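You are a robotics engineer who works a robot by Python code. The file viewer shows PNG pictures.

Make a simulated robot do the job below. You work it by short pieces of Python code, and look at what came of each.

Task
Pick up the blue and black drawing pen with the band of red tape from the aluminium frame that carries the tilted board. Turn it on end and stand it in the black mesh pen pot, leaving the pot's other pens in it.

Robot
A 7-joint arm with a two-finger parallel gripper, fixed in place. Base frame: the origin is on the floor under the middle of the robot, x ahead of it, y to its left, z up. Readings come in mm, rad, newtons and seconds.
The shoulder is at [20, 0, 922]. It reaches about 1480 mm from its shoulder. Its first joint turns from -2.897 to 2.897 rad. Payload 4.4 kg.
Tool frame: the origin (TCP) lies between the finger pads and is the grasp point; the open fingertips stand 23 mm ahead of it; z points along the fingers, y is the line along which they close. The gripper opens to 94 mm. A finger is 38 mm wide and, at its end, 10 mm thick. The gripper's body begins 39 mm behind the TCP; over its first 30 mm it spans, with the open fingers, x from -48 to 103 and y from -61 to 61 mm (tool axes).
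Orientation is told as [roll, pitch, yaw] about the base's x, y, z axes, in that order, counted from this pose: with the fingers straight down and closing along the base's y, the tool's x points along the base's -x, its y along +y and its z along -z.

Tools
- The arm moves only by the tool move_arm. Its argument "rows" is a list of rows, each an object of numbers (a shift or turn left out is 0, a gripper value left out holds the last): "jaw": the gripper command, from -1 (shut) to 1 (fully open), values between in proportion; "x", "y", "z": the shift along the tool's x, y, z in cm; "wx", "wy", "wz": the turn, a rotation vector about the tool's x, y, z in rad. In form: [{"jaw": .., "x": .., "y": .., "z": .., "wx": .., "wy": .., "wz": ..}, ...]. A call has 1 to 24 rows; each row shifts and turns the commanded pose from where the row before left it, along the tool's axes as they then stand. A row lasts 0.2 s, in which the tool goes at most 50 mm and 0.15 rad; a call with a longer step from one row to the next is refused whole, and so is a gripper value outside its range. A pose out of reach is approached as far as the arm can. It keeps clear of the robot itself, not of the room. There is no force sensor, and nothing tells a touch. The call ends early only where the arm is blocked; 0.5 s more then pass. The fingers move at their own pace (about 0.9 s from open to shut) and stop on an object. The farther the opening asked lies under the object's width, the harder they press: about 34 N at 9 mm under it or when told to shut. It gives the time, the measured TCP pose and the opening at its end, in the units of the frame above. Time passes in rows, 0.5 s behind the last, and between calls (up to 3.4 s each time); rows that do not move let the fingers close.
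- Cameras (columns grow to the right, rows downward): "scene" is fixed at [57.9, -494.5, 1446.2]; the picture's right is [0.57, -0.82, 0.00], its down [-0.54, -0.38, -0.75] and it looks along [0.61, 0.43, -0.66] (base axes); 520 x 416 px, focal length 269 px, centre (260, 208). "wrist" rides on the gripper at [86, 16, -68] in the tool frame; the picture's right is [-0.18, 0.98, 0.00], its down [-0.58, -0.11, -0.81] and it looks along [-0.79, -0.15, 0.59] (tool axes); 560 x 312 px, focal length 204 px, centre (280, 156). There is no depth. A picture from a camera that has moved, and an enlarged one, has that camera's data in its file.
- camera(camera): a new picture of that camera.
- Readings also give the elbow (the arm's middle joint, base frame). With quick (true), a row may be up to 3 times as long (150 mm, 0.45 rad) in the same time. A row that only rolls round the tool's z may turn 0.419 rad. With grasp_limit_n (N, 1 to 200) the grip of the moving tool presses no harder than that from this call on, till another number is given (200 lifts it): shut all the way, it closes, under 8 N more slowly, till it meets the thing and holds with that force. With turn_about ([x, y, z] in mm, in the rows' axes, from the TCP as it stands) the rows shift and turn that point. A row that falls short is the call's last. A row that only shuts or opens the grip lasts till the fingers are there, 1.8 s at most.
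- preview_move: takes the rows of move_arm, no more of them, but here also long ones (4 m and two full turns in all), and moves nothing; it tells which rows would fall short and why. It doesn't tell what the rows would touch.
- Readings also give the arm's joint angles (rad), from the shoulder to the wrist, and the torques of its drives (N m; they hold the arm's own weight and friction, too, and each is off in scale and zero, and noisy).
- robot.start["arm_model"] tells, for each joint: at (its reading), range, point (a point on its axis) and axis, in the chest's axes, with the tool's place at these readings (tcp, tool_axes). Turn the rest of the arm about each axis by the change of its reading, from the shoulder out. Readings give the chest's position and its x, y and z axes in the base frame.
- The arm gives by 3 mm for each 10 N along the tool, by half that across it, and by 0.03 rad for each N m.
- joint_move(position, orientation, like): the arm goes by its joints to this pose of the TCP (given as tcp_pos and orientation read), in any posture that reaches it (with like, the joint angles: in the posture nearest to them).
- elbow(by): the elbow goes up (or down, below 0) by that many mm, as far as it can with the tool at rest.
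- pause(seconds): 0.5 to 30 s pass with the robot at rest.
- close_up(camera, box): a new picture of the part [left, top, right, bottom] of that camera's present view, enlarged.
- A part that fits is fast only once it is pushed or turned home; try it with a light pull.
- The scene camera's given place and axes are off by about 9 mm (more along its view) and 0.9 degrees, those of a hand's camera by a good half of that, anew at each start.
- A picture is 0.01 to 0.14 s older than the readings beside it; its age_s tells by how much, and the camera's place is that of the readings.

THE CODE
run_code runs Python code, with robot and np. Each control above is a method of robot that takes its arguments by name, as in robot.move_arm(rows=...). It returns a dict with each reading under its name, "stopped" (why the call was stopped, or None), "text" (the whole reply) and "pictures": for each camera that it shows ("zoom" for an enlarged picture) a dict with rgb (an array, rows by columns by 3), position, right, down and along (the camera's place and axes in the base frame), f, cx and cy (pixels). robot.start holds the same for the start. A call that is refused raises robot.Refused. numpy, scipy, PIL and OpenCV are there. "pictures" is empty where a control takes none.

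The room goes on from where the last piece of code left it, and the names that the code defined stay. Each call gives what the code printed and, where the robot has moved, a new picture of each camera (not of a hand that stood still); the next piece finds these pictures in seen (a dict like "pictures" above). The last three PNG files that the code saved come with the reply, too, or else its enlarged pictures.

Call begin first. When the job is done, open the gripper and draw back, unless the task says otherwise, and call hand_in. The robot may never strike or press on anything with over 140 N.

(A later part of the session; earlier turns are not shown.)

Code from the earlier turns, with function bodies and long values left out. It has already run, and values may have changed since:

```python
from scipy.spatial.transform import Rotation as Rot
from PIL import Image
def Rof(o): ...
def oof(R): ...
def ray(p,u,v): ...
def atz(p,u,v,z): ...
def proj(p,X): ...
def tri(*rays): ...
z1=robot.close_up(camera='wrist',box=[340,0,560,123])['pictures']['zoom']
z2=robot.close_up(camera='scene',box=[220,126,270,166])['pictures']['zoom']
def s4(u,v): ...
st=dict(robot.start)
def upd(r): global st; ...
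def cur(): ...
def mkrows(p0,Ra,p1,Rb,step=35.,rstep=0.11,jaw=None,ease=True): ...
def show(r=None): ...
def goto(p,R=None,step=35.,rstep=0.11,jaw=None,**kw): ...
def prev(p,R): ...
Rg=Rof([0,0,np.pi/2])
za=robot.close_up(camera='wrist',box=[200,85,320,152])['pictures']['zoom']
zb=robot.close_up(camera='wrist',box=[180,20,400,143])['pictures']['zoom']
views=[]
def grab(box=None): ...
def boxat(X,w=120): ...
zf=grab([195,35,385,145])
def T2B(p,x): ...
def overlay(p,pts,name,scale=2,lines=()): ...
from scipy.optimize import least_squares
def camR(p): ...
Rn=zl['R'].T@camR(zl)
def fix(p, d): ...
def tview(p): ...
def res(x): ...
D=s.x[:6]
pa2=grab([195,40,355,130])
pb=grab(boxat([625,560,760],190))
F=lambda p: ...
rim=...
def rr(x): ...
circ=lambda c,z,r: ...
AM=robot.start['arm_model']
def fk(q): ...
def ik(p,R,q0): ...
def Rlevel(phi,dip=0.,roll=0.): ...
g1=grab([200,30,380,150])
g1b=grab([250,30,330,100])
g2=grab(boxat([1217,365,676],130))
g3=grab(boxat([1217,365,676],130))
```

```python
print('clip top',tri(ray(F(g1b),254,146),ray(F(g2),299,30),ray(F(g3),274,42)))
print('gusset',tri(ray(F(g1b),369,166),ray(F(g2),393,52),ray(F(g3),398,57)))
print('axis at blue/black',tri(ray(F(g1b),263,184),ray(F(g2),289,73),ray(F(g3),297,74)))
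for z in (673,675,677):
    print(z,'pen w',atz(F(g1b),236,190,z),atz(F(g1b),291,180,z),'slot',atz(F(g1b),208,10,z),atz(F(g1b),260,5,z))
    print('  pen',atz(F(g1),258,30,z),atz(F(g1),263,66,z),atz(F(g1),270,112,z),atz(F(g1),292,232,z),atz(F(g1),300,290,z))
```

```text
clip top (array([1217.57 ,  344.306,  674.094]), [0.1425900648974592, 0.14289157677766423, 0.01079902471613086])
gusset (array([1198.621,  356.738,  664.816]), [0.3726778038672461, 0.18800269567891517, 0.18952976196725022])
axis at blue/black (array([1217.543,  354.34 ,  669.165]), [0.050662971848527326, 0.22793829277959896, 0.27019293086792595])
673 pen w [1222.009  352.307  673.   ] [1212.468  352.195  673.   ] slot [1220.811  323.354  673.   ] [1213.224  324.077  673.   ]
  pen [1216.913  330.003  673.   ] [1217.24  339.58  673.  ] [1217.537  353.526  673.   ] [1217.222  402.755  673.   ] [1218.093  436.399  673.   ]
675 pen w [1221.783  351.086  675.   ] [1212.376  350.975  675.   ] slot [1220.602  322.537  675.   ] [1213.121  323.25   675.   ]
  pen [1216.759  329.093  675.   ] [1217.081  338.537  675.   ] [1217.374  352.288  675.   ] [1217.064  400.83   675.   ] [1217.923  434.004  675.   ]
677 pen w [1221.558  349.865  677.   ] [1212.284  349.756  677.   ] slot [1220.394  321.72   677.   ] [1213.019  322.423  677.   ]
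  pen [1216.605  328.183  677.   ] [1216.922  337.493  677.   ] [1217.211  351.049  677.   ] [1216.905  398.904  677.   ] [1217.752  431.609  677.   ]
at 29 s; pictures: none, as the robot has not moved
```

```python
r=goto([1217.3,352,745],Rg,step=20,jaw=-0.595)
r=goto([1217.3,352,712],Rg,step=10)
g4=grab([215,30,345,120])
zs=robot.close_up(camera='scene',box=[225,120,275,160])['pictures']['zoom']
```

```text
tcp [1219.1  353.4  746.3] ori [0.    0.003 1.569] w 19.2 stopped None
  q [-0.286  1.201  0.047  0.698 -0.002  1.196 -1.281] tau [ -0.19 -85.64 -56.38 -25.71  -0.06  -0.06   0.  ] elbow [644.5, 187.0, 1105.9]
tcp [1219.   353.3  709.8] ori [0.    0.003 1.569] w 19.2 stopped None
  q [-0.286  1.225  0.058  0.689 -0.002  1.169 -1.281] tau [ -0.62 -85.26 -55.55 -26.36   0.02  -0.14   0.  ] elbow [649.2, 184.9, 1087.6]
at 32 s; pictures: scene, wrist, 063_zoom.png, 064_zoom.png
```

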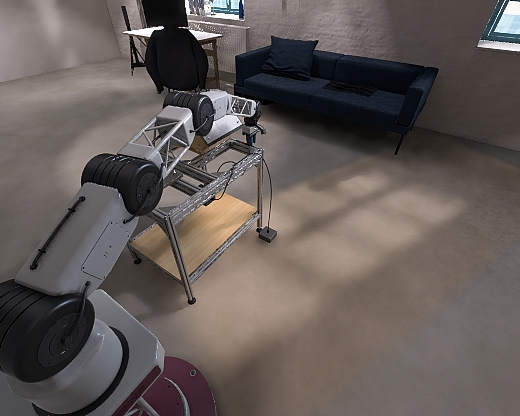

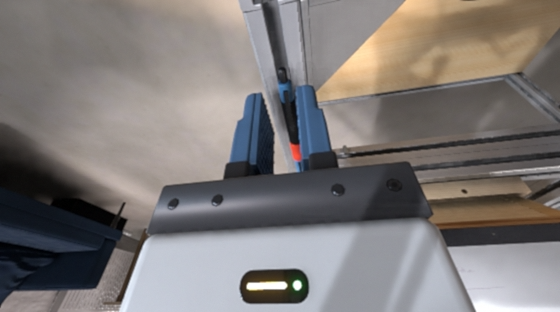

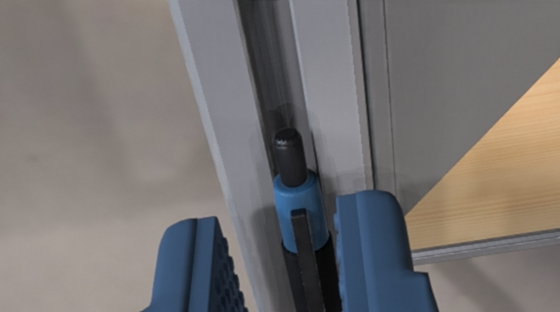

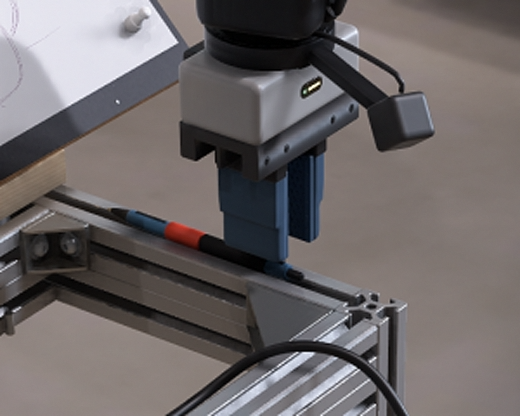

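```python
print('clip',tri(ray(F(g1b),254,146),ray(F(g2),299,30),ray(F(g3),274,42),ray(F(g4),299,212)))
for z in (667,669,672,675):
    P=[atz(F(g4),*uv,z) for uv in [(286,135),(296,184),(305,243)]]
    print(z,[g4['R'].T@(X-g4['tcp']) for X in P], np.linalg.norm(atz(F(g4),282,247,z)-atz(F(g4),330,239,z)))
overlay(F(g4),[T2B(g4,(18.4,sy*9.6,23.3)) for sy in (1,-1)],'o1.png')
```

```text
clip (array([1217.769,  344.031,  675.327]), [0.37055174023658616, 0.5254123157315255, 0.6466843023525823, 1.3526283257409015])
667 [array([18.557, -0.155, 42.856]), array([ 8.144, -0.025, 42.825]), array([-6.196, -0.475, 42.782])] 10.266170565791924
669 [array([19.746,  0.045, 40.859]), array([ 9.507,  0.172, 40.829]), array([-4.595, -0.27 , 40.786])] 10.095588528088395
672 [array([21.53 ,  0.344, 37.865]), array([11.55 ,  0.469, 37.835]), array([-2.195,  0.038, 37.794])] 9.839715471533214
675 [array([23.313,  0.644, 34.87 ]), array([13.593,  0.765, 34.841]), array([ 0.206,  0.346, 34.801])] 9.583842414977807
at 32 s; pictures: o1.png
```

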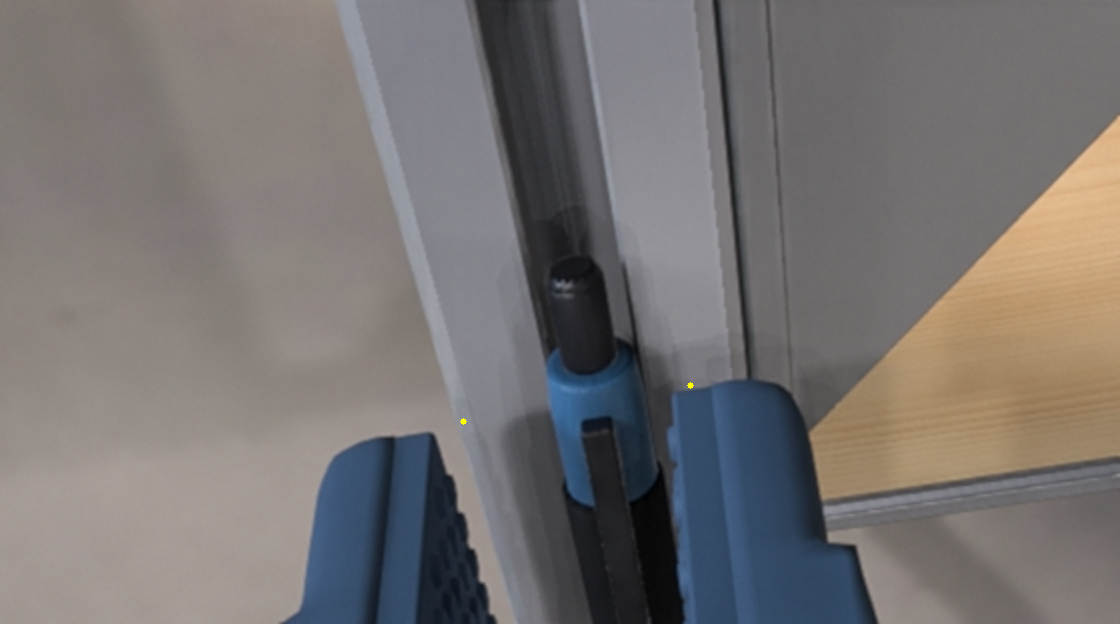

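```python
for p in views: print(p['R'].T@(p['position']-p['tcp']), Rot.from_matrix(p['R'].T@camR(p)@Rn.T).as_rotvec())
TV=lambda p: fix(tview(p),D)
print(TV(g4)['position'])
for z in (38,40,42,44):
    print(z,[atz(TV(g4),*uv,z) for uv in [(286,135),(296,184),(305,243)]], np.linalg.norm(atz(TV(g4),282,247,z)-atz(TV(g4),330,239,z)))
print(atz(TV(g4),216,217,23.3),atz(TV(g4),337,197,23.3))
```

```text
[ 84.767  18.132 -69.076] [ 0.001 -0.002  0.   ]
[ 84.767  18.132 -69.076] [ 0.001 -0.002  0.   ]
[ 84.628  18.093 -69.282] [0. 0. 0.]
[ 84.628  18.093 -69.282] [0. 0. 0.]
[ 84.628  17.993 -69.282] [0. 0. 0.]
[ 84.628  17.993 -69.282] [0. 0. 0.]
[ 87.055  15.997 -69.907] [ 0.003 -0.    -0.002]
[ 87.055  15.997 -69.907] [ 0.003 -0.    -0.002]
[ 85.856  15.94  -68.691] [ 0.003 -0.    -0.   ]
[ 85.856  15.94  -68.691] [ 0.003 -0.    -0.   ]
[ 85.264  16.64  -68.333] [ 0.003  0.001 -0.002]
[ 85.264  16.64  -68.333] [ 0.003  0.001 -0.002]
[ 85.497  17.155 -68.721] [ 0.002  0.002 -0.003]
[ 84.299  15.475 -67.735] [ 0.003 -0.001 -0.002]
[ 85.04   16.548 -70.045] [ 0.005 -0.002  0.001]
[ 89.694  13.273 -76.521]
38 [array([21.875,  2.451, 38.   ]), array([11.964,  2.579, 38.   ]), array([-1.686,  2.158, 38.   ])] 9.76238876613253
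40 [array([20.691,  2.262, 40.   ]), array([10.607,  2.392, 40.   ]), array([-3.282,  1.964, 40.   ])] 9.932879860342997
42 [array([19.506,  2.073, 42.   ]), array([ 9.249,  2.205, 42.   ]), array([-4.878,  1.77 , 42.   ])] 10.103370954553464
44 [array([18.322,  1.884, 44.   ]), array([ 7.892,  2.019, 44.   ]), array([-6.474,  1.575, 44.   ])] 10.273862048763931
[ 18.165 -10.324  23.3  ] [18.301 10.17  23.3  ]
at 32 s; pictures: none, as the robot has not moved
```

```python
def step(x=0,y=0,z=0,wx=0,wy=0,wz=0,n=1,jaw=None,quiet=False,**kw):
    row=dict(x=x/10/n,y=y/10/n,z=z/10/n,wx=wx/n,wy=wy/n,wz=wz/n)
    if jaw is not None: row['jaw']=jaw
    r=upd(robot.move_arm(rows=[row]*n,**kw))
    if not quiet: print(np.array(r['tcp_pos']),np.array(r['orientation']),r['grip_width'],np.array(r['joint torques'][1:6]),r['stopped'])
    return r
step(x=-2,y=2,z=0,n=2)
step(z=6,n=3)
for i in range(3): step(z=2,n=2)
g5=grab([235,55,335,125])
zs=robot.close_up(camera='scene',box=[230,126,270,158])['pictures']['zoom']
```

```text
[1217.   354.1  711.3] [-0.002  0.003  1.569] 19.2 [-85.01 -57.09 -26.05   0.03  -0.1 ] None
[1216.2  354.4  704.5] [0.    0.003 1.569] 19.2 [-85.54 -56.54 -25.69   0.17  -0.13] None
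[1216.1  355.3  701.7] [0.    0.003 1.569] 19.2 [-85.56 -56.89 -26.45  -0.04  -0.02] None
[1216.   356.   699.1] [0.    0.003 1.569] 19.2 [-85.74 -56.79 -26.29   0.14  -0.16] None
[1216.2  356.1  697.4] [0.    0.003 1.569] 19.2 [-86.21 -56.73 -26.28   0.06  -0.16] None
at 36 s; pictures: scene, wrist, 071_zoom.png, 072_zoom.png
```

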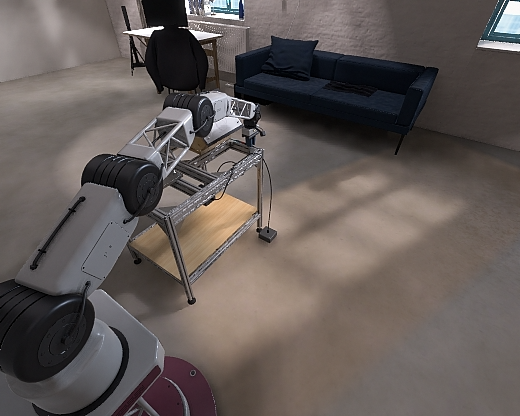

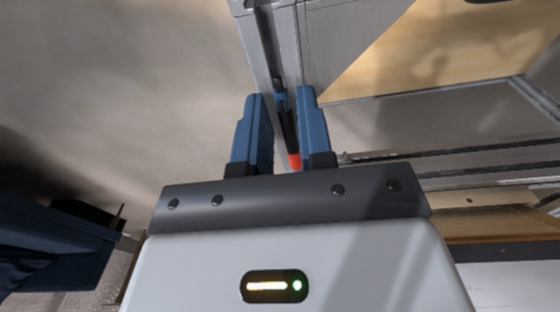

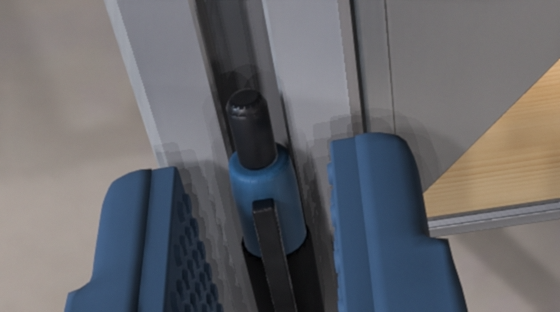

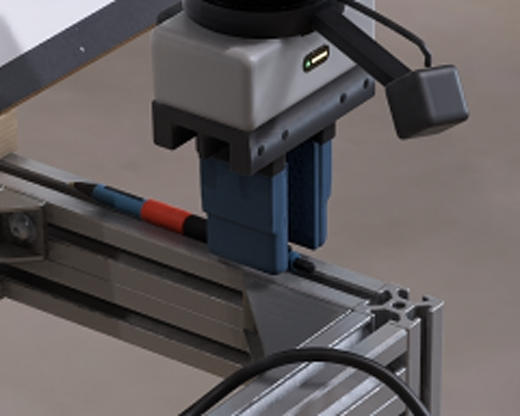

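```python
for z in (26,28,30):
    print(z,[atz(TV(g5),*uv,z) for uv in [(245,98),(260,162),(274,238)]], np.linalg.norm(atz(TV(g5),243,244,z)-atz(TV(g5),306,233,z)))
base=-85.7
for i in range(11):
    r=step(z=1)
    if r['joint torques'][1]>base+2.2: print('touch at step',i); break
g6=grab([235,55,335,125])
zs=robot.close_up(camera='scene',box=[230,126,270,158])['pictures']['zoom']
```

```text
26 [array([24.71 ,  0.232, 26.   ]), array([15.01 ,  0.381, 26.   ]), array([ 1.738,  0.042, 26.   ])] 9.364434367241717
28 [array([23.442, -0.022, 28.   ]), array([13.553,  0.13 , 28.   ]), array([ 0.022, -0.216, 28.   ])] 9.547117955649028
30 [array([22.174, -0.277, 30.   ]), array([12.096, -0.122, 30.   ]), array([-1.694, -0.474, 30.   ])] 9.729801544056334
[1216.3  355.2  695.9] [0.    0.003 1.569] 19.2 [-86.01 -56.25 -26.07   0.07  -0.11] None
[1216.7  355.9  695.8] [0.    0.003 1.569] 19.2 [-85.72 -57.04 -26.27  -0.01  -0.11] None
[1216.5  354.1  694.9] [0.    0.003 1.569] 19.2 [-85.06 -56.09 -25.17   0.05  -0.11] None
[1216.1  354.5  695.1] [0.    0.003 1.569] 19.2 [-86.04 -56.37 -25.75   0.07  -0.1 ] None
[1216.3  354.5  693.1] [0.    0.003 1.569] 19.2 [-85.95 -57.03 -25.94  -0.07  -0.18] None
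[1216.4  354.4  692.8] [0.    0.001 1.569] 19.2 [-83.95 -55.58 -25.72  -0.05  -0.12] None
[1216.4  354.4  692.6] [0.    0.001 1.569] 19.1 [-82.72 -54.4  -25.12   0.08  -0.15] None
touch at step 6
at 40 s; pictures: scene, wrist, 081_zoom.png, 082_zoom.png
```

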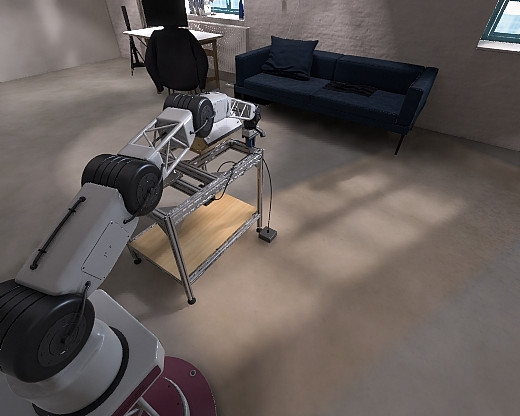

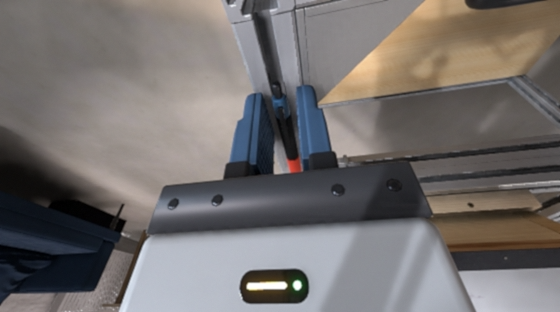

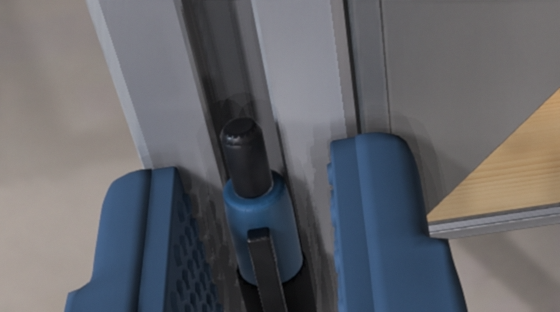

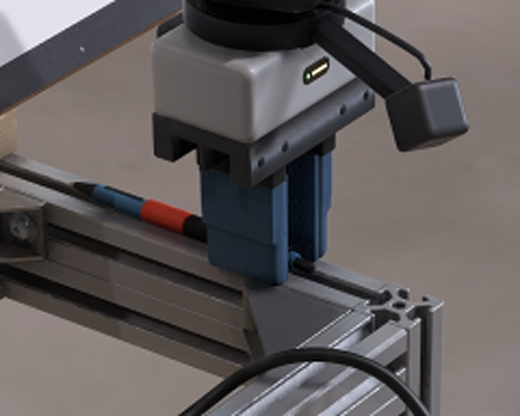

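```python
step(z=-1.7)
r=step(jaw=-1,grasp_limit_n=18)
r=upd(robot.pause(seconds=1.0)); show()
g7=grab([235,55,335,125])
```

```text
[1216.4  354.4  692.6] [0.    0.001 1.569] 19.3 [-84.89 -55.71 -25.59  -0.1   -0.05] None
[1216.8  354.4  692.8] [-0.002  0.001  1.569] 9.5 [-82.59 -54.43 -24.69   0.03   0.13] None
tcp [1216.8  354.4  692.8] ori [-0.002  0.001  1.569] w 9.5 stopped None
  q [-0.288  1.232  0.066  0.693  0.     1.15  -1.279] tau [ -0.96 -82.56 -54.   -24.09   0.17   0.15   0.07] elbow [651.3, 187.7, 1080.1]
at 42 s; pictures: scene, wrist, 087_zoom.png
```

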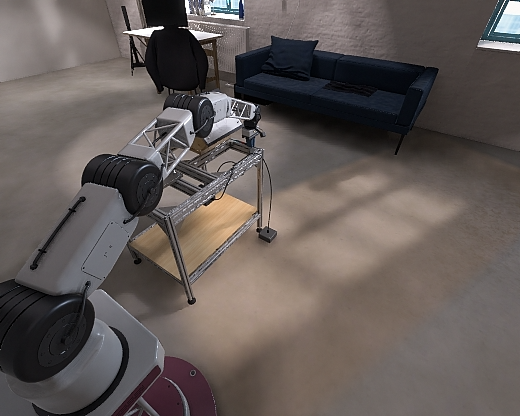

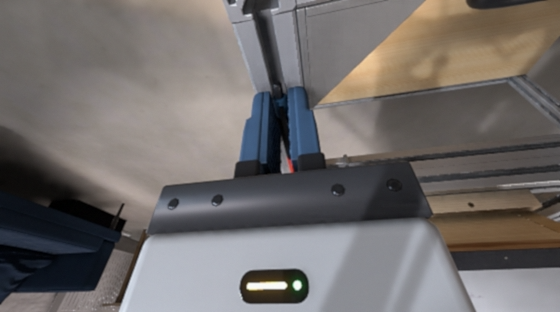

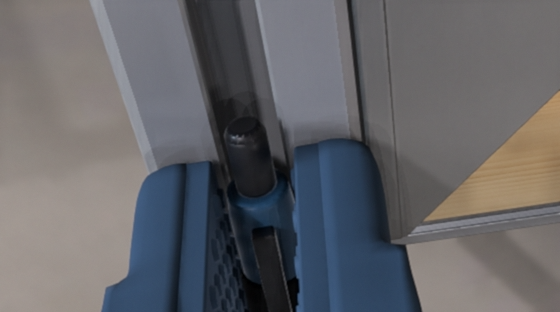

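```python
step(z=-5,n=4)
step(z=-15,n=5)
g8=grab([235,60,345,180])
zs=robot.close_up(camera='scene',box=[225,120,275,160])['pictures']['zoom']
```

```text
[1215.6  355.5  698. ] [0.    0.001 1.569] 9.5 [-85.24 -56.48 -26.2   -0.03   0.02] None
[1216.2  356.   713.6] [0.    0.001 1.569] 9.5 [-84.74 -55.85 -26.54   0.03  -0.05] None
at 45 s; pictures: scene, wrist, 091_zoom.png, 092_zoom.png
```

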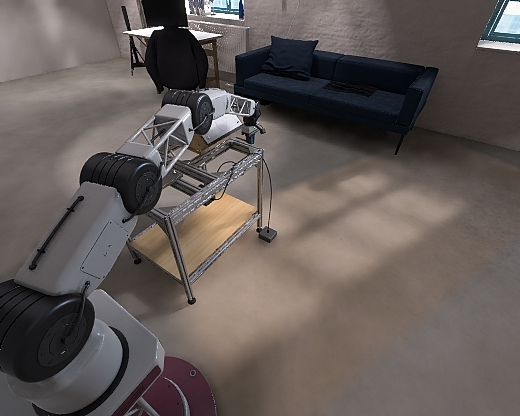

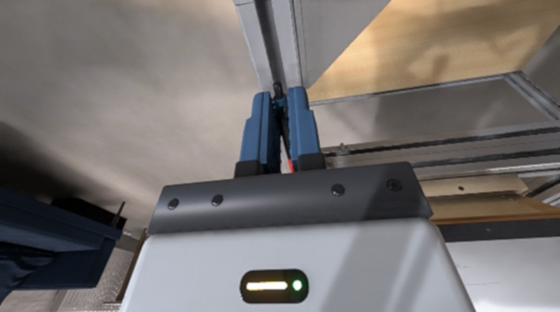

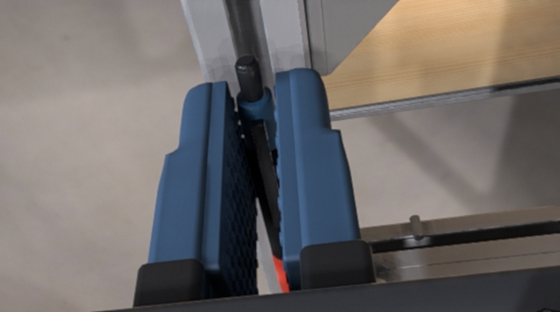

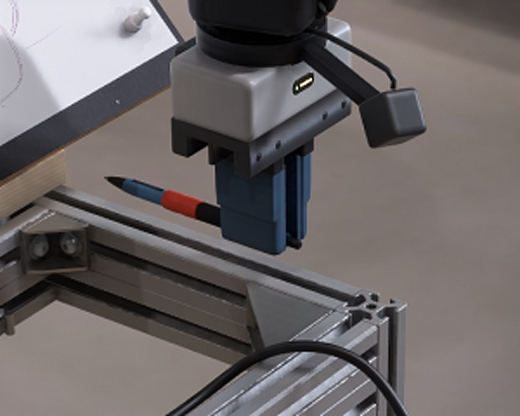

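```python
r=goto([1200,300,790],Rg,step=12)
r=goto([1080,280,930],Rg,step=22)
r=goto([700,400,970],Rg,step=28)
g9=grab([235,60,345,180])
Rp=Rlevel(np.radians(-15))
q=np.array(st['joint angles']); p0,Ra=cur(); p1=np.array([610,600,965.])
rv=Rot.from_matrix(Ra.T@Rp).as_rotvec(); print(rv)
for a in np.linspace(0,1,9):
    Rk=Ra@Rot.from_rotvec(rv*a).as_matrix(); pk=p0+(p1-p0)*a
    q=ik(pk,Rk,q); print(q,'wrist',fk(q)[2][5],'pen tip',pk+Rk@[-118,0,20])
print(prev(p1,Rp))
```

```text
tcp [1198.7  298.9  789.2] ori [0.    0.001 1.569] w 9.5 stopped None
  q [-0.248  1.072  0.093  0.82   0.     1.155 -1.319] tau [ -0.61 -82.1  -55.91 -25.91  -0.06  -0.01   0.02] elbow [626.4, 154.1, 1173.2]
tcp [1081.1  279.9  929. ] ori [-0.002  0.001  1.569] w 9.5 stopped None
  q [-0.258  0.728  0.171  1.147  0.     1.096 -1.309] tau [ -0.5  -71.8  -52.98 -25.77   0.12  -0.04  -0.04] elbow [522.3, 136.1, 1346.3]
tcp [698.6 398.2 971.4] ori [-0.004 -0.001  1.572] w 9.5 stopped None
  q [-0.531  0.195  0.344  1.742  0.002  0.855 -1.044] tau [  0.   -45.16 -42.08 -22.28   0.09   0.01   0.03] elbow [261.8, 144.1, 1519.9]
[ 1.01   1.321 -1.016]
[-0.53   0.195  0.345  1.743 -0.002  0.854 -1.04 ] wrist [ 697.772  398.1   1148.399] pen tip [698.538 516.22  951.518]
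[-0.611  0.191  0.358  1.74  -0.28   0.846 -0.903] wrist [ 662.704  450.788 1143.702] pen tip [676.64  535.796 930.872]
[-0.689  0.19   0.381  1.733 -0.553  0.873 -0.771] wrist [ 625.402  499.03  1131.618] pen tip [658.254 550.935 910.38 ]
[-0.762  0.194  0.408  1.727 -0.809  0.93  -0.664] wrist [ 587.412  541.469 1112.812] pen tip [643.812 562.232 891.205]
[-0.827  0.203  0.436  1.721 -1.042  1.008 -0.589] wrist [ 550.319  577.091 1088.344] pen tip [633.514 570.51  874.432]
[-0.884  0.217  0.462  1.719 -1.254  1.101 -0.547] wrist [ 515.659  605.278 1059.61 ] pen tip [627.312 576.77  861.003]
[-0.932  0.236  0.485  1.719 -1.452  1.199 -0.534] wrist [ 484.823  625.856 1028.257] pen tip [624.92  582.129 851.664]
[-0.969  0.257  0.506  1.721 -1.642  1.298 -0.549] wrist [458.98  639.095 996.089] pen tip [625.824 587.762 846.919]
[-0.995  0.279  0.525  1.726 -1.831  1.392 -0.589] wrist [439.002 645.704 964.957] pen tip [629.319 594.824 847.   ]
every row is in reach
at 53 s; pictures: scene, wrist, 097_zoom.png
```

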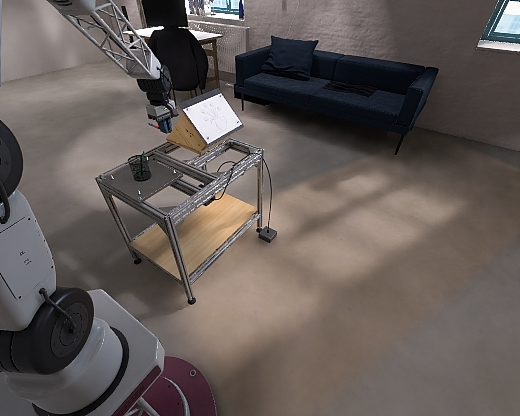

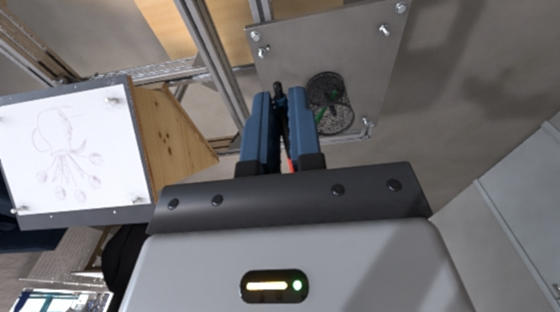

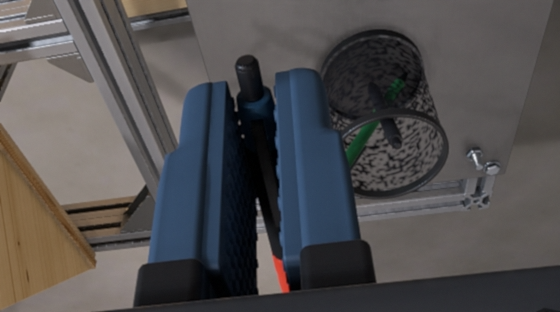

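```python
g10=grab([295,65,375,145])
Cm=np.mean([p['R'].T@(p['position']-p['tcp']) for p in views[6:]],axis=0)
rm=np.mean([Rot.from_matrix(p['R'].T@camR(p)@Rn.T).as_rotvec() for p in views[6:]],axis=0); print(Cm,rm)
Ct=TV(g4)['position']; Rt_=camR(TV(g4))
def F(p):
    Rtool=camR(p)@(Rot.from_rotvec(rm).as_matrix()@Rn).T
    q=dict(p); q['position']=p['position']+Rtool@(Ct-Cm); q['right'],q['down'],q['along']=(Rtool@Rt_).T; return q
rim=rim[:3]+[(g9,[(446,148),(395,103),(388,196),(430,180),(432,116)])]
s=least_squares(rr,[620,550,790,42]); print(s.x,np.array(s.fun)); POT=s.x
print('green top',tri(ray(F(pa2),187,277),ray(F(pb),142,249),ray(F(z1),324,182)))
print('green tip',tri(ray(F(pa2),345,98),ray(F(pb),304,175),ray(F(g9),407,72)))
print('black top',tri(ray(F(pa2),268,190),ray(F(pb),231,110),ray(F(z1),287,123),ray(F(g9),396,144)))
overlay(F(g10),[],'o1.png',lines=[circ(POT,POT[2],POT[3]),circ(POT,685,POT[3])])
r=goto(p1,Rp,step=20,rstep=0.07)
zs=robot.close_up(camera='scene',box=[70,80,200,190])['pictures']['zoom']
Image.fromarray(zs['rgb']).save('o2.png')
```

```text
[ 86.003  16.562 -69.052] [ 0.003 -0.001 -0.001]
[640.205 580.463 781.09   39.702] [-0.787 -0.922 -1.572 -0.083 -1.698 -1.475 -0.712 -0.892  0.035 -1.925
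 -2.406  0.797  1.42  -3.522 -0.772 -0.087  6.057  2.831  4.008  1.707]
green top (array([685.836, 582.228, 800.41 ]), [1.7272754445150147, 0.5976856398025964, 2.221343756418169])
green tip (array([613.058, 581.6  , 692.533]), [0.43316667927763813, 1.137158856925272, 1.536414957747914])
black top (array([640.583, 538.675, 810.203]), [1.6370833803627465, 1.2987562720570343, 3.690811917709252, 2.0560401833342383])
tcp [610.6 598.7 964.1] ori [-0.702  1.562  2.181] w 9.5 stopped None
  q [-0.997  0.302  0.478  1.756 -1.831  1.388 -0.578] tau [  0.03 -50.3  -43.06 -18.65  -0.67   0.98  -0.07] elbow [221.3, 313.1, 1450.8]
at 60 s; pictures: scene, wrist, o1.png, o2.png
```

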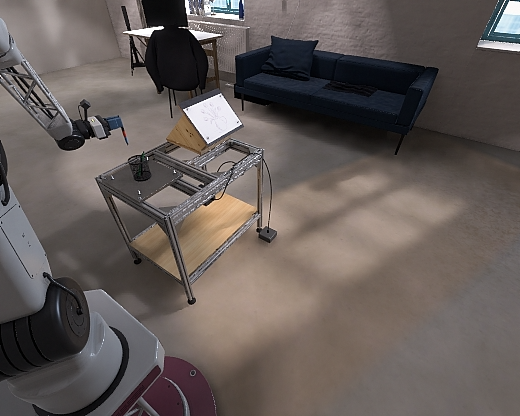

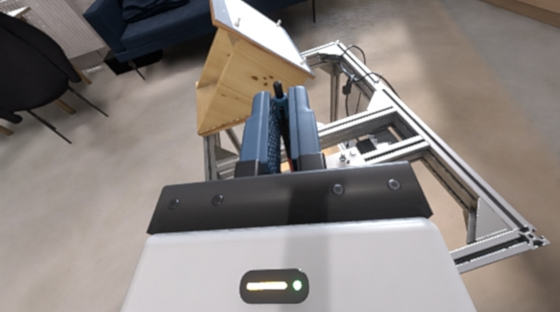

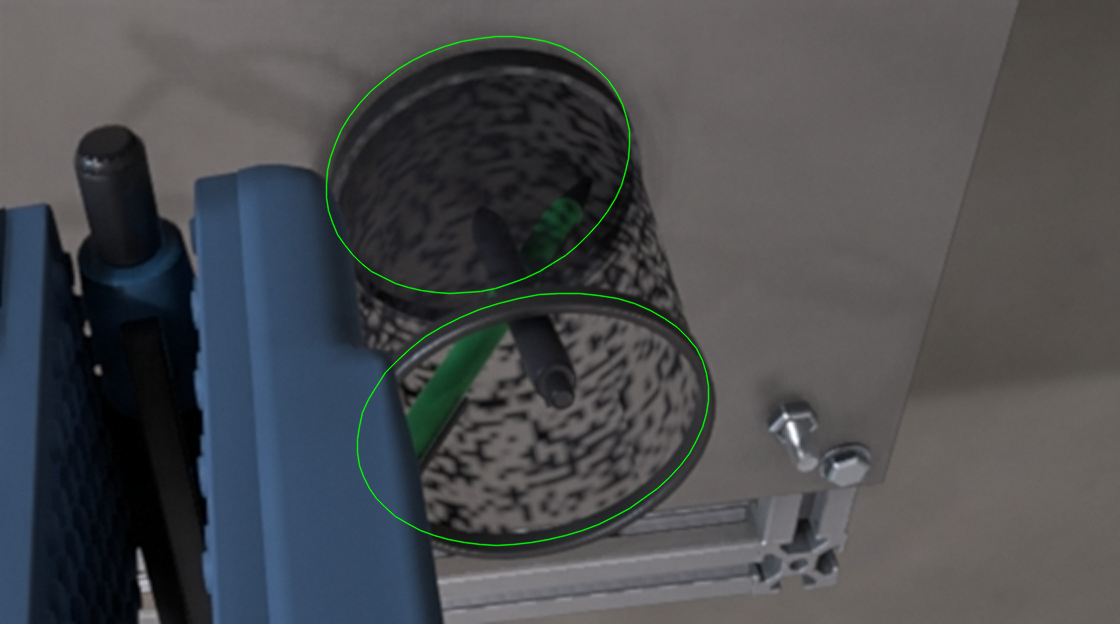

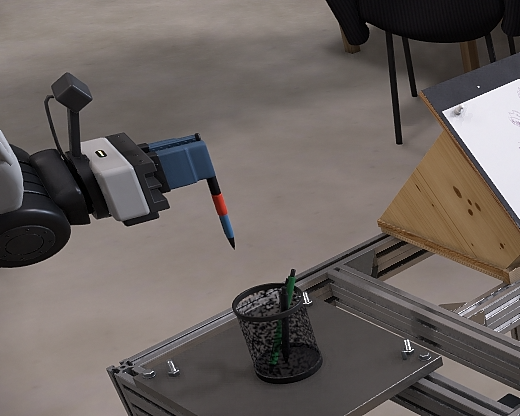

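```python
TIP=np.array([-118,0,20.5])
def tipto(X,R,**kw): return goto(np.array(X,float)-R@TIP,R,**kw)
s1=dict(robot.close_up(camera='scene',box=[95,108,165,186])['pictures']['zoom']); s1['tcp'],s1['R']=cur()
r=tipto([637,601,805],Rp,step=10)
print('tip',cur()[0]+cur()[1]@TIP,cur()[1])
s2=dict(robot.close_up(camera='scene',box=[100,118,180,186])['pictures']['zoom']); s2['tcp'],s2['R']=cur()
```

```text
tcp [616.4 608.1 923.9] ori [-2.241  1.57   0.645] w 9.5 stopped None
  q [-0.993  0.354  0.499  1.724 -1.843  1.401 -0.541] tau [ -0.52 -52.83 -43.79 -18.13  -0.73   0.99   0.  ] elbow [238.3, 337.8, 1422.7]
tip [636.309 602.974 805.91 ] [[-0.001 -0.253  0.968]
 [-0.    -0.968 -0.253]
 [ 1.    -0.001  0.   ]]
at 61 s; pictures: scene, wrist, 105_zoom.png, 107_zoom.png
```

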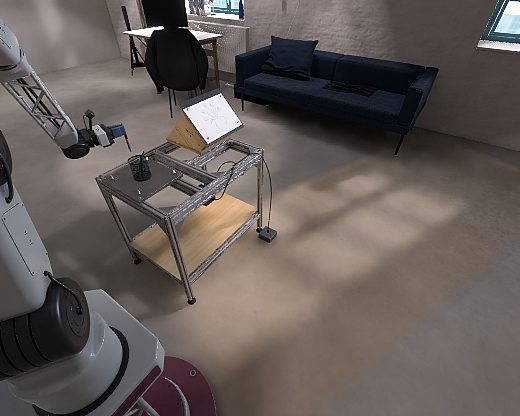

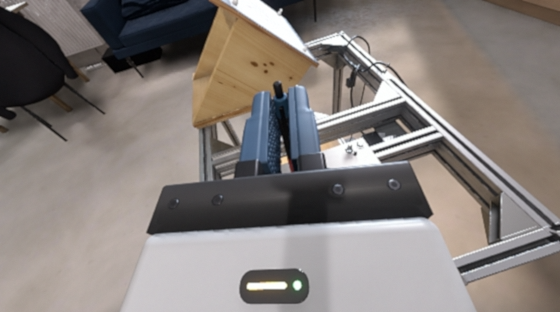

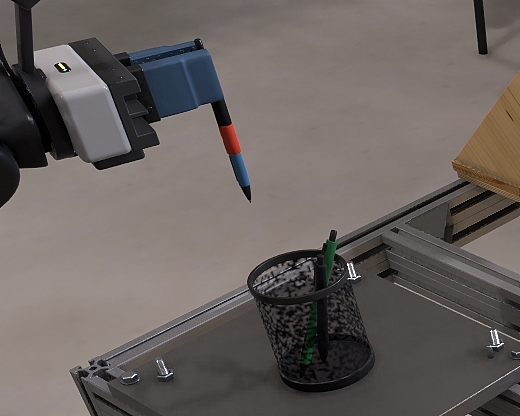

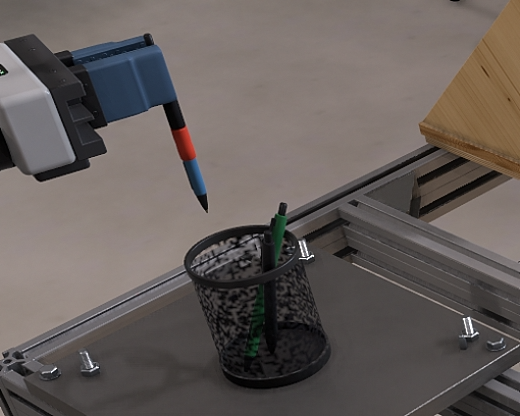

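```python
TOP=np.array([23.5,0,20.5])
sobs=[(s1,T2B(s1,TIP),(251,203)),(s1,T2B(s1,TOP),(198,41)),(s2,T2B(s2,TIP),(207,212)),(s2,T2B(s2,TOP),(147,36)),(z2,(1216.4,330.5,673),(358,217)),(z2,(1216.6,472,673),(158,148))]
def sfix(p,d):
    q=dict(p); q['position']=p['position']+d[:3]; q['right'],q['down'],q['along']=(Rot.from_rotvec(d[3:]).as_matrix()@camR(p)).T; return q
def sres(d):
    o=list(d[:3]/7)+list(d[3:]/0.012)
    for p,X,uv in sobs: o+=list((proj(sfix(p,d),X)-uv)/p['f']*269/0.3)
    return o
s=least_squares(sres,np.zeros(6),x_scale=[1,1,1,.002,.002,.002]); DS=s.x; print(DS,np.array(s.fun))
tp=T2B(s2,TIP)
overlay(sfix(s2,DS),[tp,T2B(s2,TOP),(tp[0],tp[1],780),(tp[0],tp[1],688),(685.8,582.2,800.4),(640.6,538.7,810),(613,581.6,692.5)],'o1.png',lines=[circ(POT,POT[2],POT[3]),circ(POT,685,POT[3])])
```

```text
[16.77  -0.244 -6.002 -0.012 -0.012  0.001] [ 2.396 -0.035 -0.857 -0.987 -0.981  0.092  1.294  1.076  0.232 -1.364
  0.419  1.748 -0.313 -1.055 -1.343  0.201 -0.45  -0.62 ]
at 61 s; pictures: o1.png
```

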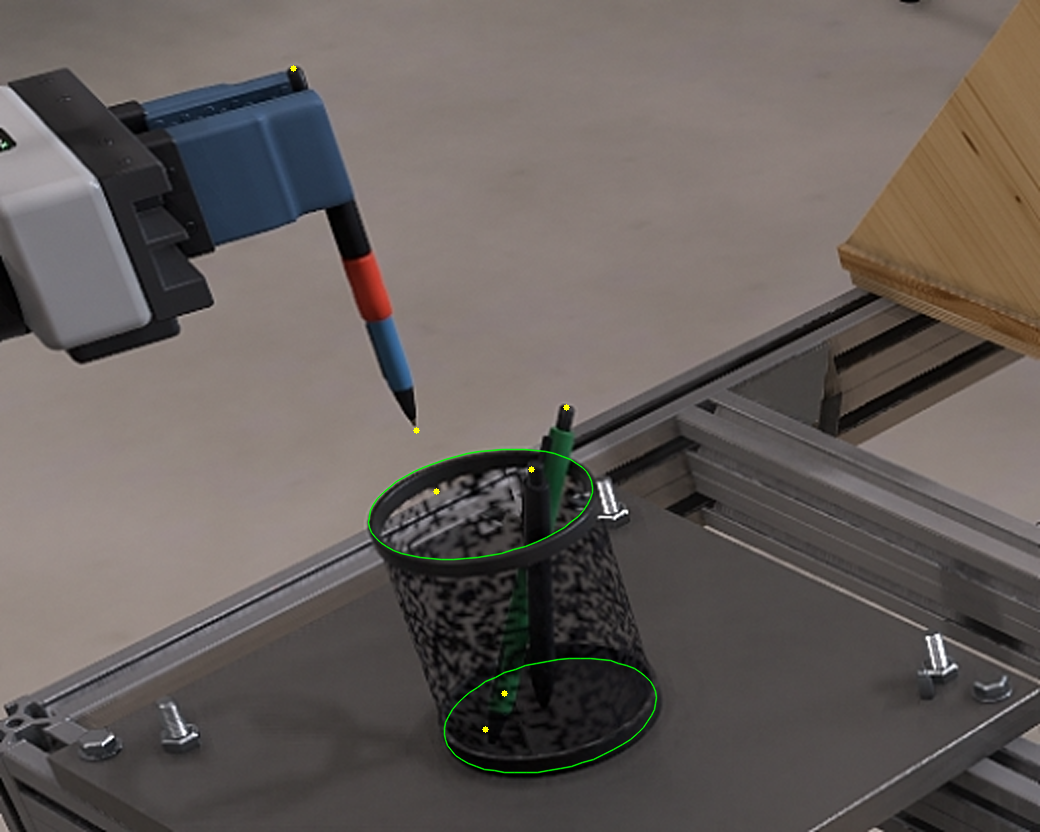

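```python
r=tipto([638.5,601,765],Rp,step=6)
Rp2=Rlevel(np.radians(-15),roll=np.radians(-5))
r=tipto([638.5,600,725],Rp2,step=6,rstep=0.02)
print('tip',cur()[0]+cur()[1]@TIP,cur()[1])
s3=dict(robot.close_up(camera='scene',box=[105,130,170,186])['pictures']['zoom']); s3['tcp'],s3['R']=cur()
```

```text
tcp [617.9 606.1 883.6] ori [-1.905  1.568  0.971] w 9.5 stopped None
  q [-0.991  0.396  0.522  1.705 -1.847  1.417 -0.496] tau [ -0.23 -53.74 -43.55 -16.83  -0.65   1.03   0.05] elbow [254.7, 357.8, 1401.5]
tcp [623.  615.3 842.5] ori [ 1.582  1.48  -1.827] w 9.5 stopped None
  q [-0.993  0.456  0.529  1.676 -1.848  1.429 -0.553] tau [  0.37 -55.43 -43.48 -15.52  -0.7    1.37   0.38] elbow [267.3, 382.2, 1373.6]
tip [640.06  599.534 725.007] [[ 0.023 -0.263  0.964]
 [ 0.088 -0.96  -0.264]
 [ 0.996  0.091  0.001]]
at 65 s; pictures: scene, wrist, 111_zoom.png
```

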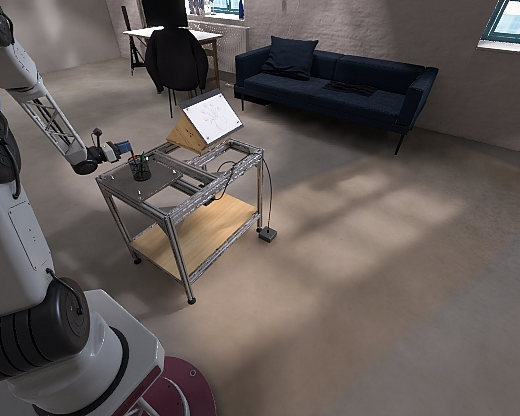

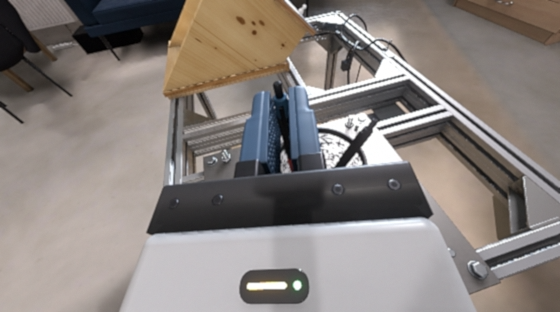

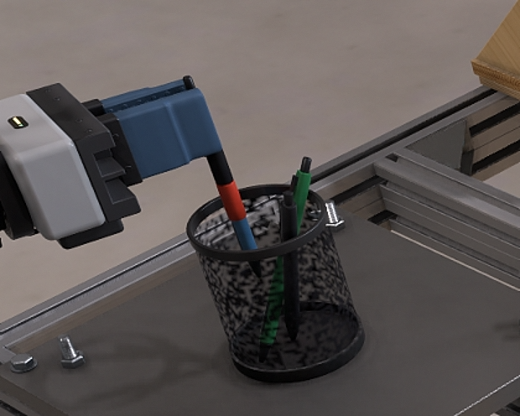

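```python
for i in range(2):
    r=upd(robot.pause(seconds=0.5)); show()
tp=T2B(s3,TIP)
overlay(sfix(s3,DS),[tp,T2B(s3,TOP),(685.8,582.2,800.4),(640.6,538.7,810),(613,581.6,692.5)],'o1.png',lines=[circ(POT,POT[2],POT[3]),circ(POT,685,POT[3])])
w1=grab([230,70,410,180])
overlay(F(w1),[(685.8,582.2,800.4),(640.6,538.7,810)],'o2.png',lines=[circ(POT,POT[2],POT[3])])
```

```text
tcp [623.  615.3 842.4] ori [ 1.559  1.477 -1.851] w 9.5 stopped None
  q [-0.993  0.456  0.527  1.676 -1.848  1.428 -0.557] tau [ -0.64 -54.6  -43.06 -15.69  -0.53   1.     0.03] elbow [269.3, 385.5, 1371.3]
tcp [623.  615.3 842.4] ori [ 1.559  1.477 -1.851] w 9.5 stopped None
  q [-0.993  0.456  0.527  1.676 -1.848  1.428 -0.557] tau [ -0.38 -54.85 -43.36 -15.63  -0.57   0.99   0.03] elbow [269.3, 385.5, 1371.3]
at 66 s; pictures: scene, wrist, o1.png, o2.png
```

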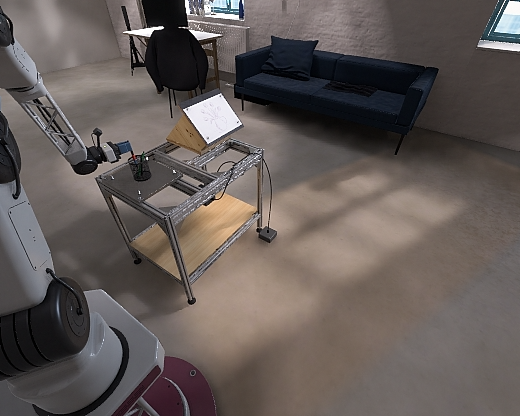

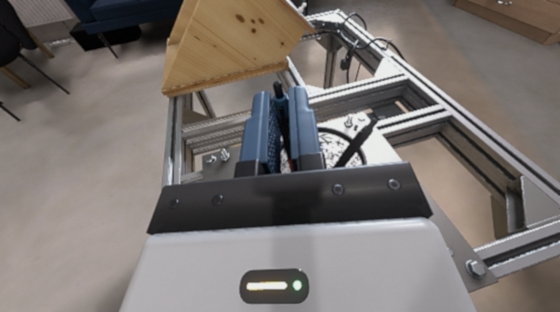

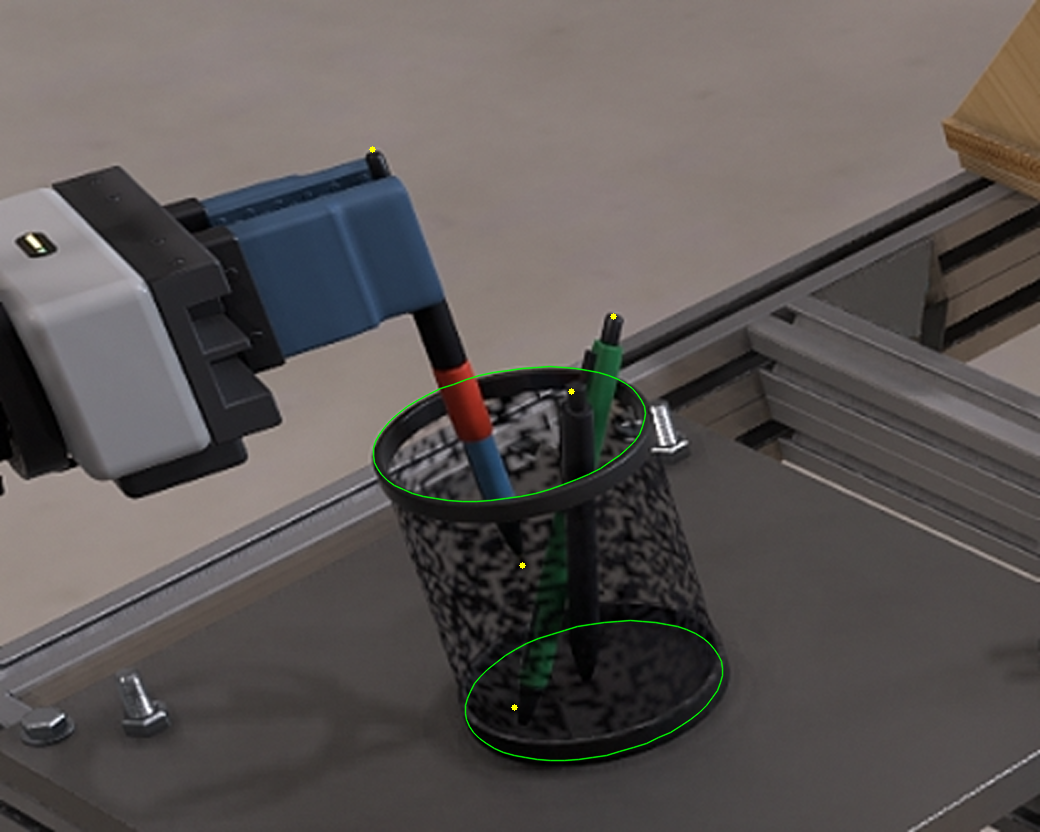

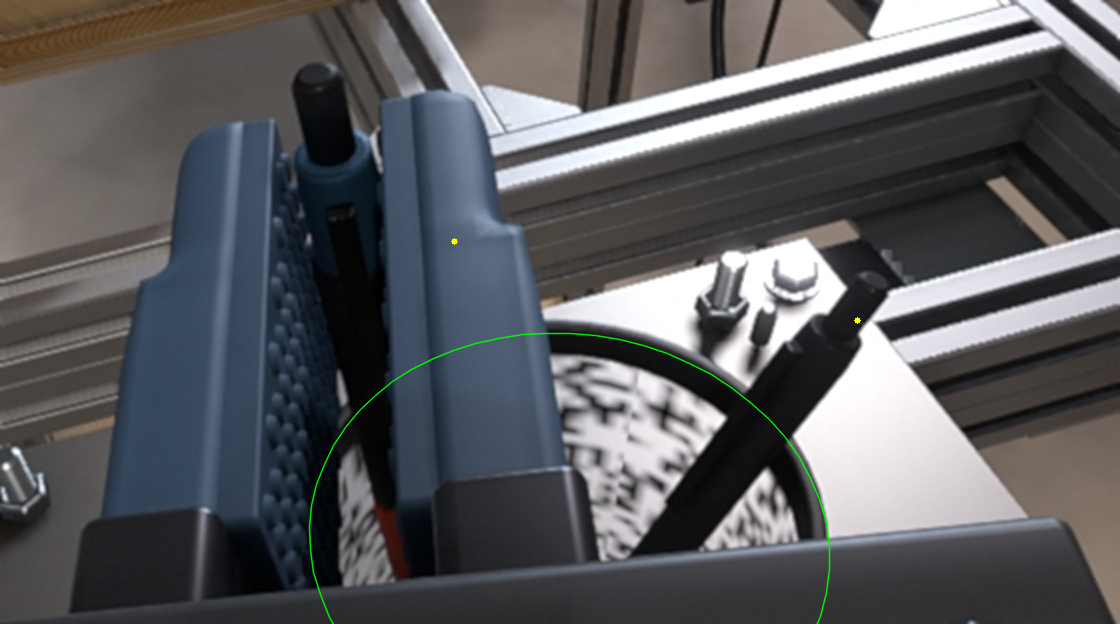

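```python
def bstep(d,n=1,settle=True,**kw):
    v=cur()[1].T@np.array(d,float); step(*v,n=n,quiet=True,**kw)
    r=upd(robot.pause(seconds=0.5)) if settle else st
    print('tip',cur()[0]+cur()[1]@TIP,'w',r['grip_width'],np.array(r['joint torques']),r['stopped']); return r
bstep([0,0,-20],n=6)
r=bstep([0,0,-6],n=3); b=np.array(r['joint torques'])
for i in range(6):
    r=bstep([0,0,-1.5]); tq=np.array(r['joint torques'])
    if tq[1]-b[1]>1.8 or abs(tq[5]-b[5])>0.3 or abs(tq[4]-b[4])>0.3: print('touch?'); break
s4_=dict(robot.close_up(camera='scene',box=[110,136,165,186])['pictures']['zoom']); s4_['tcp'],s4_['R']=cur()
```

```text
tip [637.809 599.642 704.796] w 9.5 [ -0.58 -55.7  -43.3  -15.11  -0.49   1.02   0.04] None
tip [638.809 598.642 699.496] w 9.5 [ -0.4  -55.4  -43.19 -15.73  -0.45   0.99  -0.01] None
tip [638.488 598.648 699.292] w 9.5 [ -0.42 -56.22 -43.23 -15.04  -0.56   1.07   0.01] None
tip [638.888 598.248 696.592] w 9.5 [ -0.12 -56.09 -42.82 -14.83  -0.47   0.99   0.03] None
tip [638.088 598.248 694.792] w 9.5 [ -0.67 -56.28 -43.1  -14.98  -0.48   1.05  -0.03] None
tip [639.009 596.842 693.596] w 9.5 [ -0.02 -55.97 -43.13 -14.86  -0.48   1.08   0.04] None
tip [640.188 597.648 691.592] w 9.5 [  0.09 -56.1  -42.92 -15.39  -0.51   1.    -0.01] None
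tip [639.788 598.148 690.892] w 9.5 [ -0.27 -56.51 -42.99 -14.89  -0.4    1.03  -0.06] None
at 76 s; pictures: scene, wrist, 133_zoom.png
```

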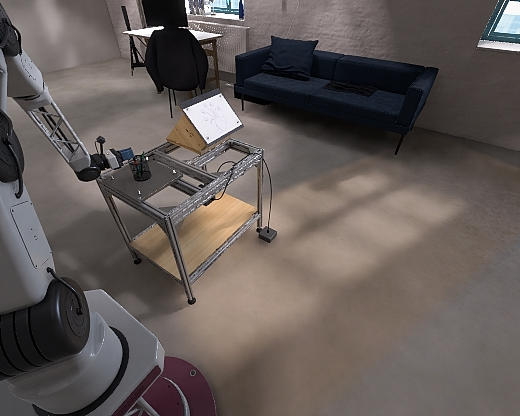

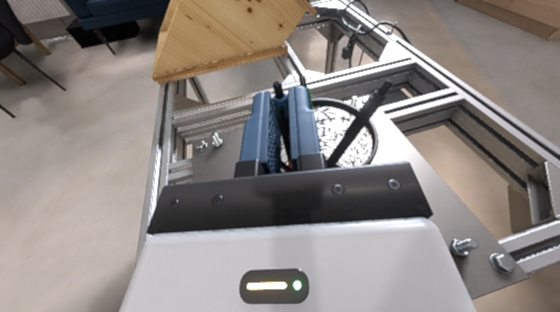

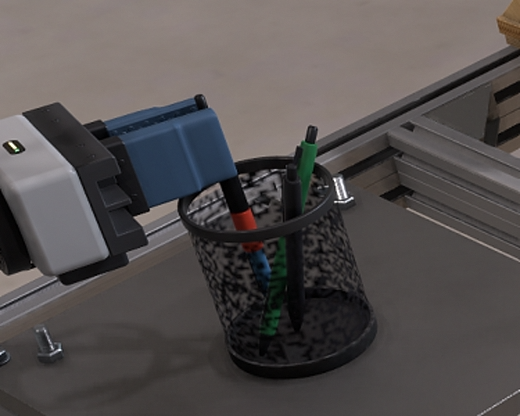

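```python
b=np.array([-0.25,-56.2,-43,-15,-0.47,1.03,0])
for i in range(6):
    r=bstep([0,0,-1.0]); tq=np.array(r['joint torques'])
    if tq[1]-b[1]>1.3 or abs(tq[5]-b[5])>0.2 or abs(tq[4]-b[4])>0.2: print('touch?'); break
s5=dict(robot.close_up(camera='scene',box=[110,136,165,186])['pictures']['zoom']); s5['tcp'],s5['R']=cur()
w2=grab([230,70,410,180])
```

```text
tip [638.188 597.948 688.992] w 9.5 [ -0.07 -56.28 -43.21 -15.14  -0.48   1.     0.06] None
tip [638.088 598.648 688.192] w 9.5 [ -0.31 -56.01 -43.06 -15.06  -0.48   0.93   0.01] None
tip [638.688 599.248 686.192] w 9.5 [ -0.92 -56.55 -43.1  -15.05  -0.44   1.02   0.02] None
tip [639.688 598.648 686.992] w 9.5 [  0.18 -56.29 -43.05 -14.9   -0.49   1.     0.06] None
tip [639.688 598.648 686.992] w 9.5 [ -0.58 -56.61 -43.33 -15.36  -0.43   1.12  -0.06] None
tip [638.363 599.249 685.789] w 9.5 [ -0.54 -56.11 -41.96 -14.47  -0.39   0.97   0.07] None
at 82 s; pictures: scene, wrist, 147_zoom.png, 148_zoom.png
```

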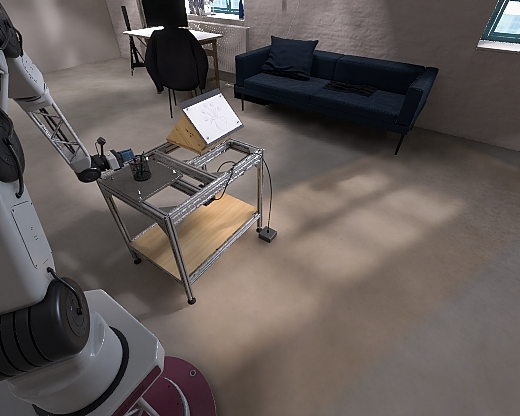

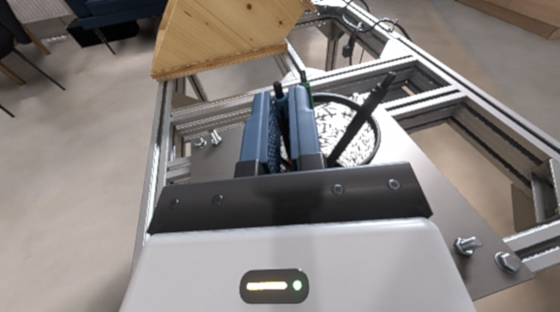

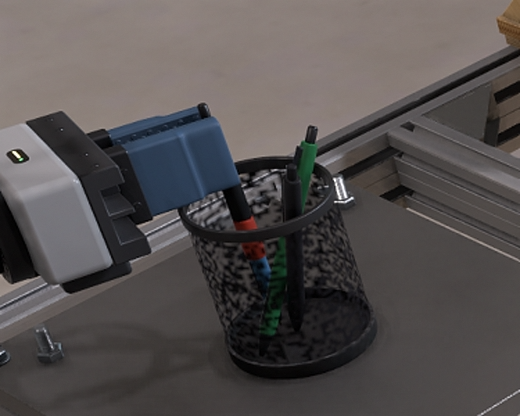

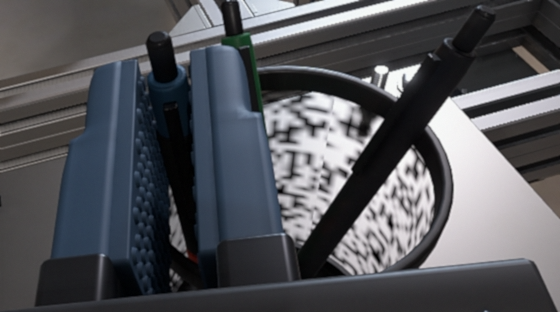

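```python
def avg(n=6):
    T=[upd(robot.pause(seconds=0.5))['joint torques'] for i in range(n)]
    return np.mean(T,axis=0)
print(avg())
w3=grab([250,60,390,170])
rimpts=[(w2,[(330,68),(400,97),(440,150),(450,200),(430,245)])]
for z in (774,777,780):
    print(z,[np.round(np.hypot(*(atz(F(w2),u,v,z)[:2]-POT[:2])),1) for u,v in rimpts[0][1]])
print('finger low corners',[T2B(w2,(-19,y,z)) for y in (-15,15) for z in (23,0)])
```

```text
[ -0.385 -55.648 -42.337 -14.422  -0.393   0.937   0.003]
774 [np.float64(51.9), np.float64(48.6), np.float64(42.4), np.float64(39.4), np.float64(36.7)]
777 [np.float64(48.0), np.float64(45.2), np.float64(40.2), np.float64(38.4), np.float64(36.9)]
780 [np.float64(44.1), np.float64(41.9), np.float64(38.1), np.float64(37.6), np.float64(37.2)]
finger low corners [array([647.253, 621.808, 782.971]), array([625.077, 627.908, 782.992]), array([639.332, 593.006, 785.751]), array([617.156, 599.106, 785.772])]
at 85 s; pictures: scene, wrist, 156_zoom.png
```

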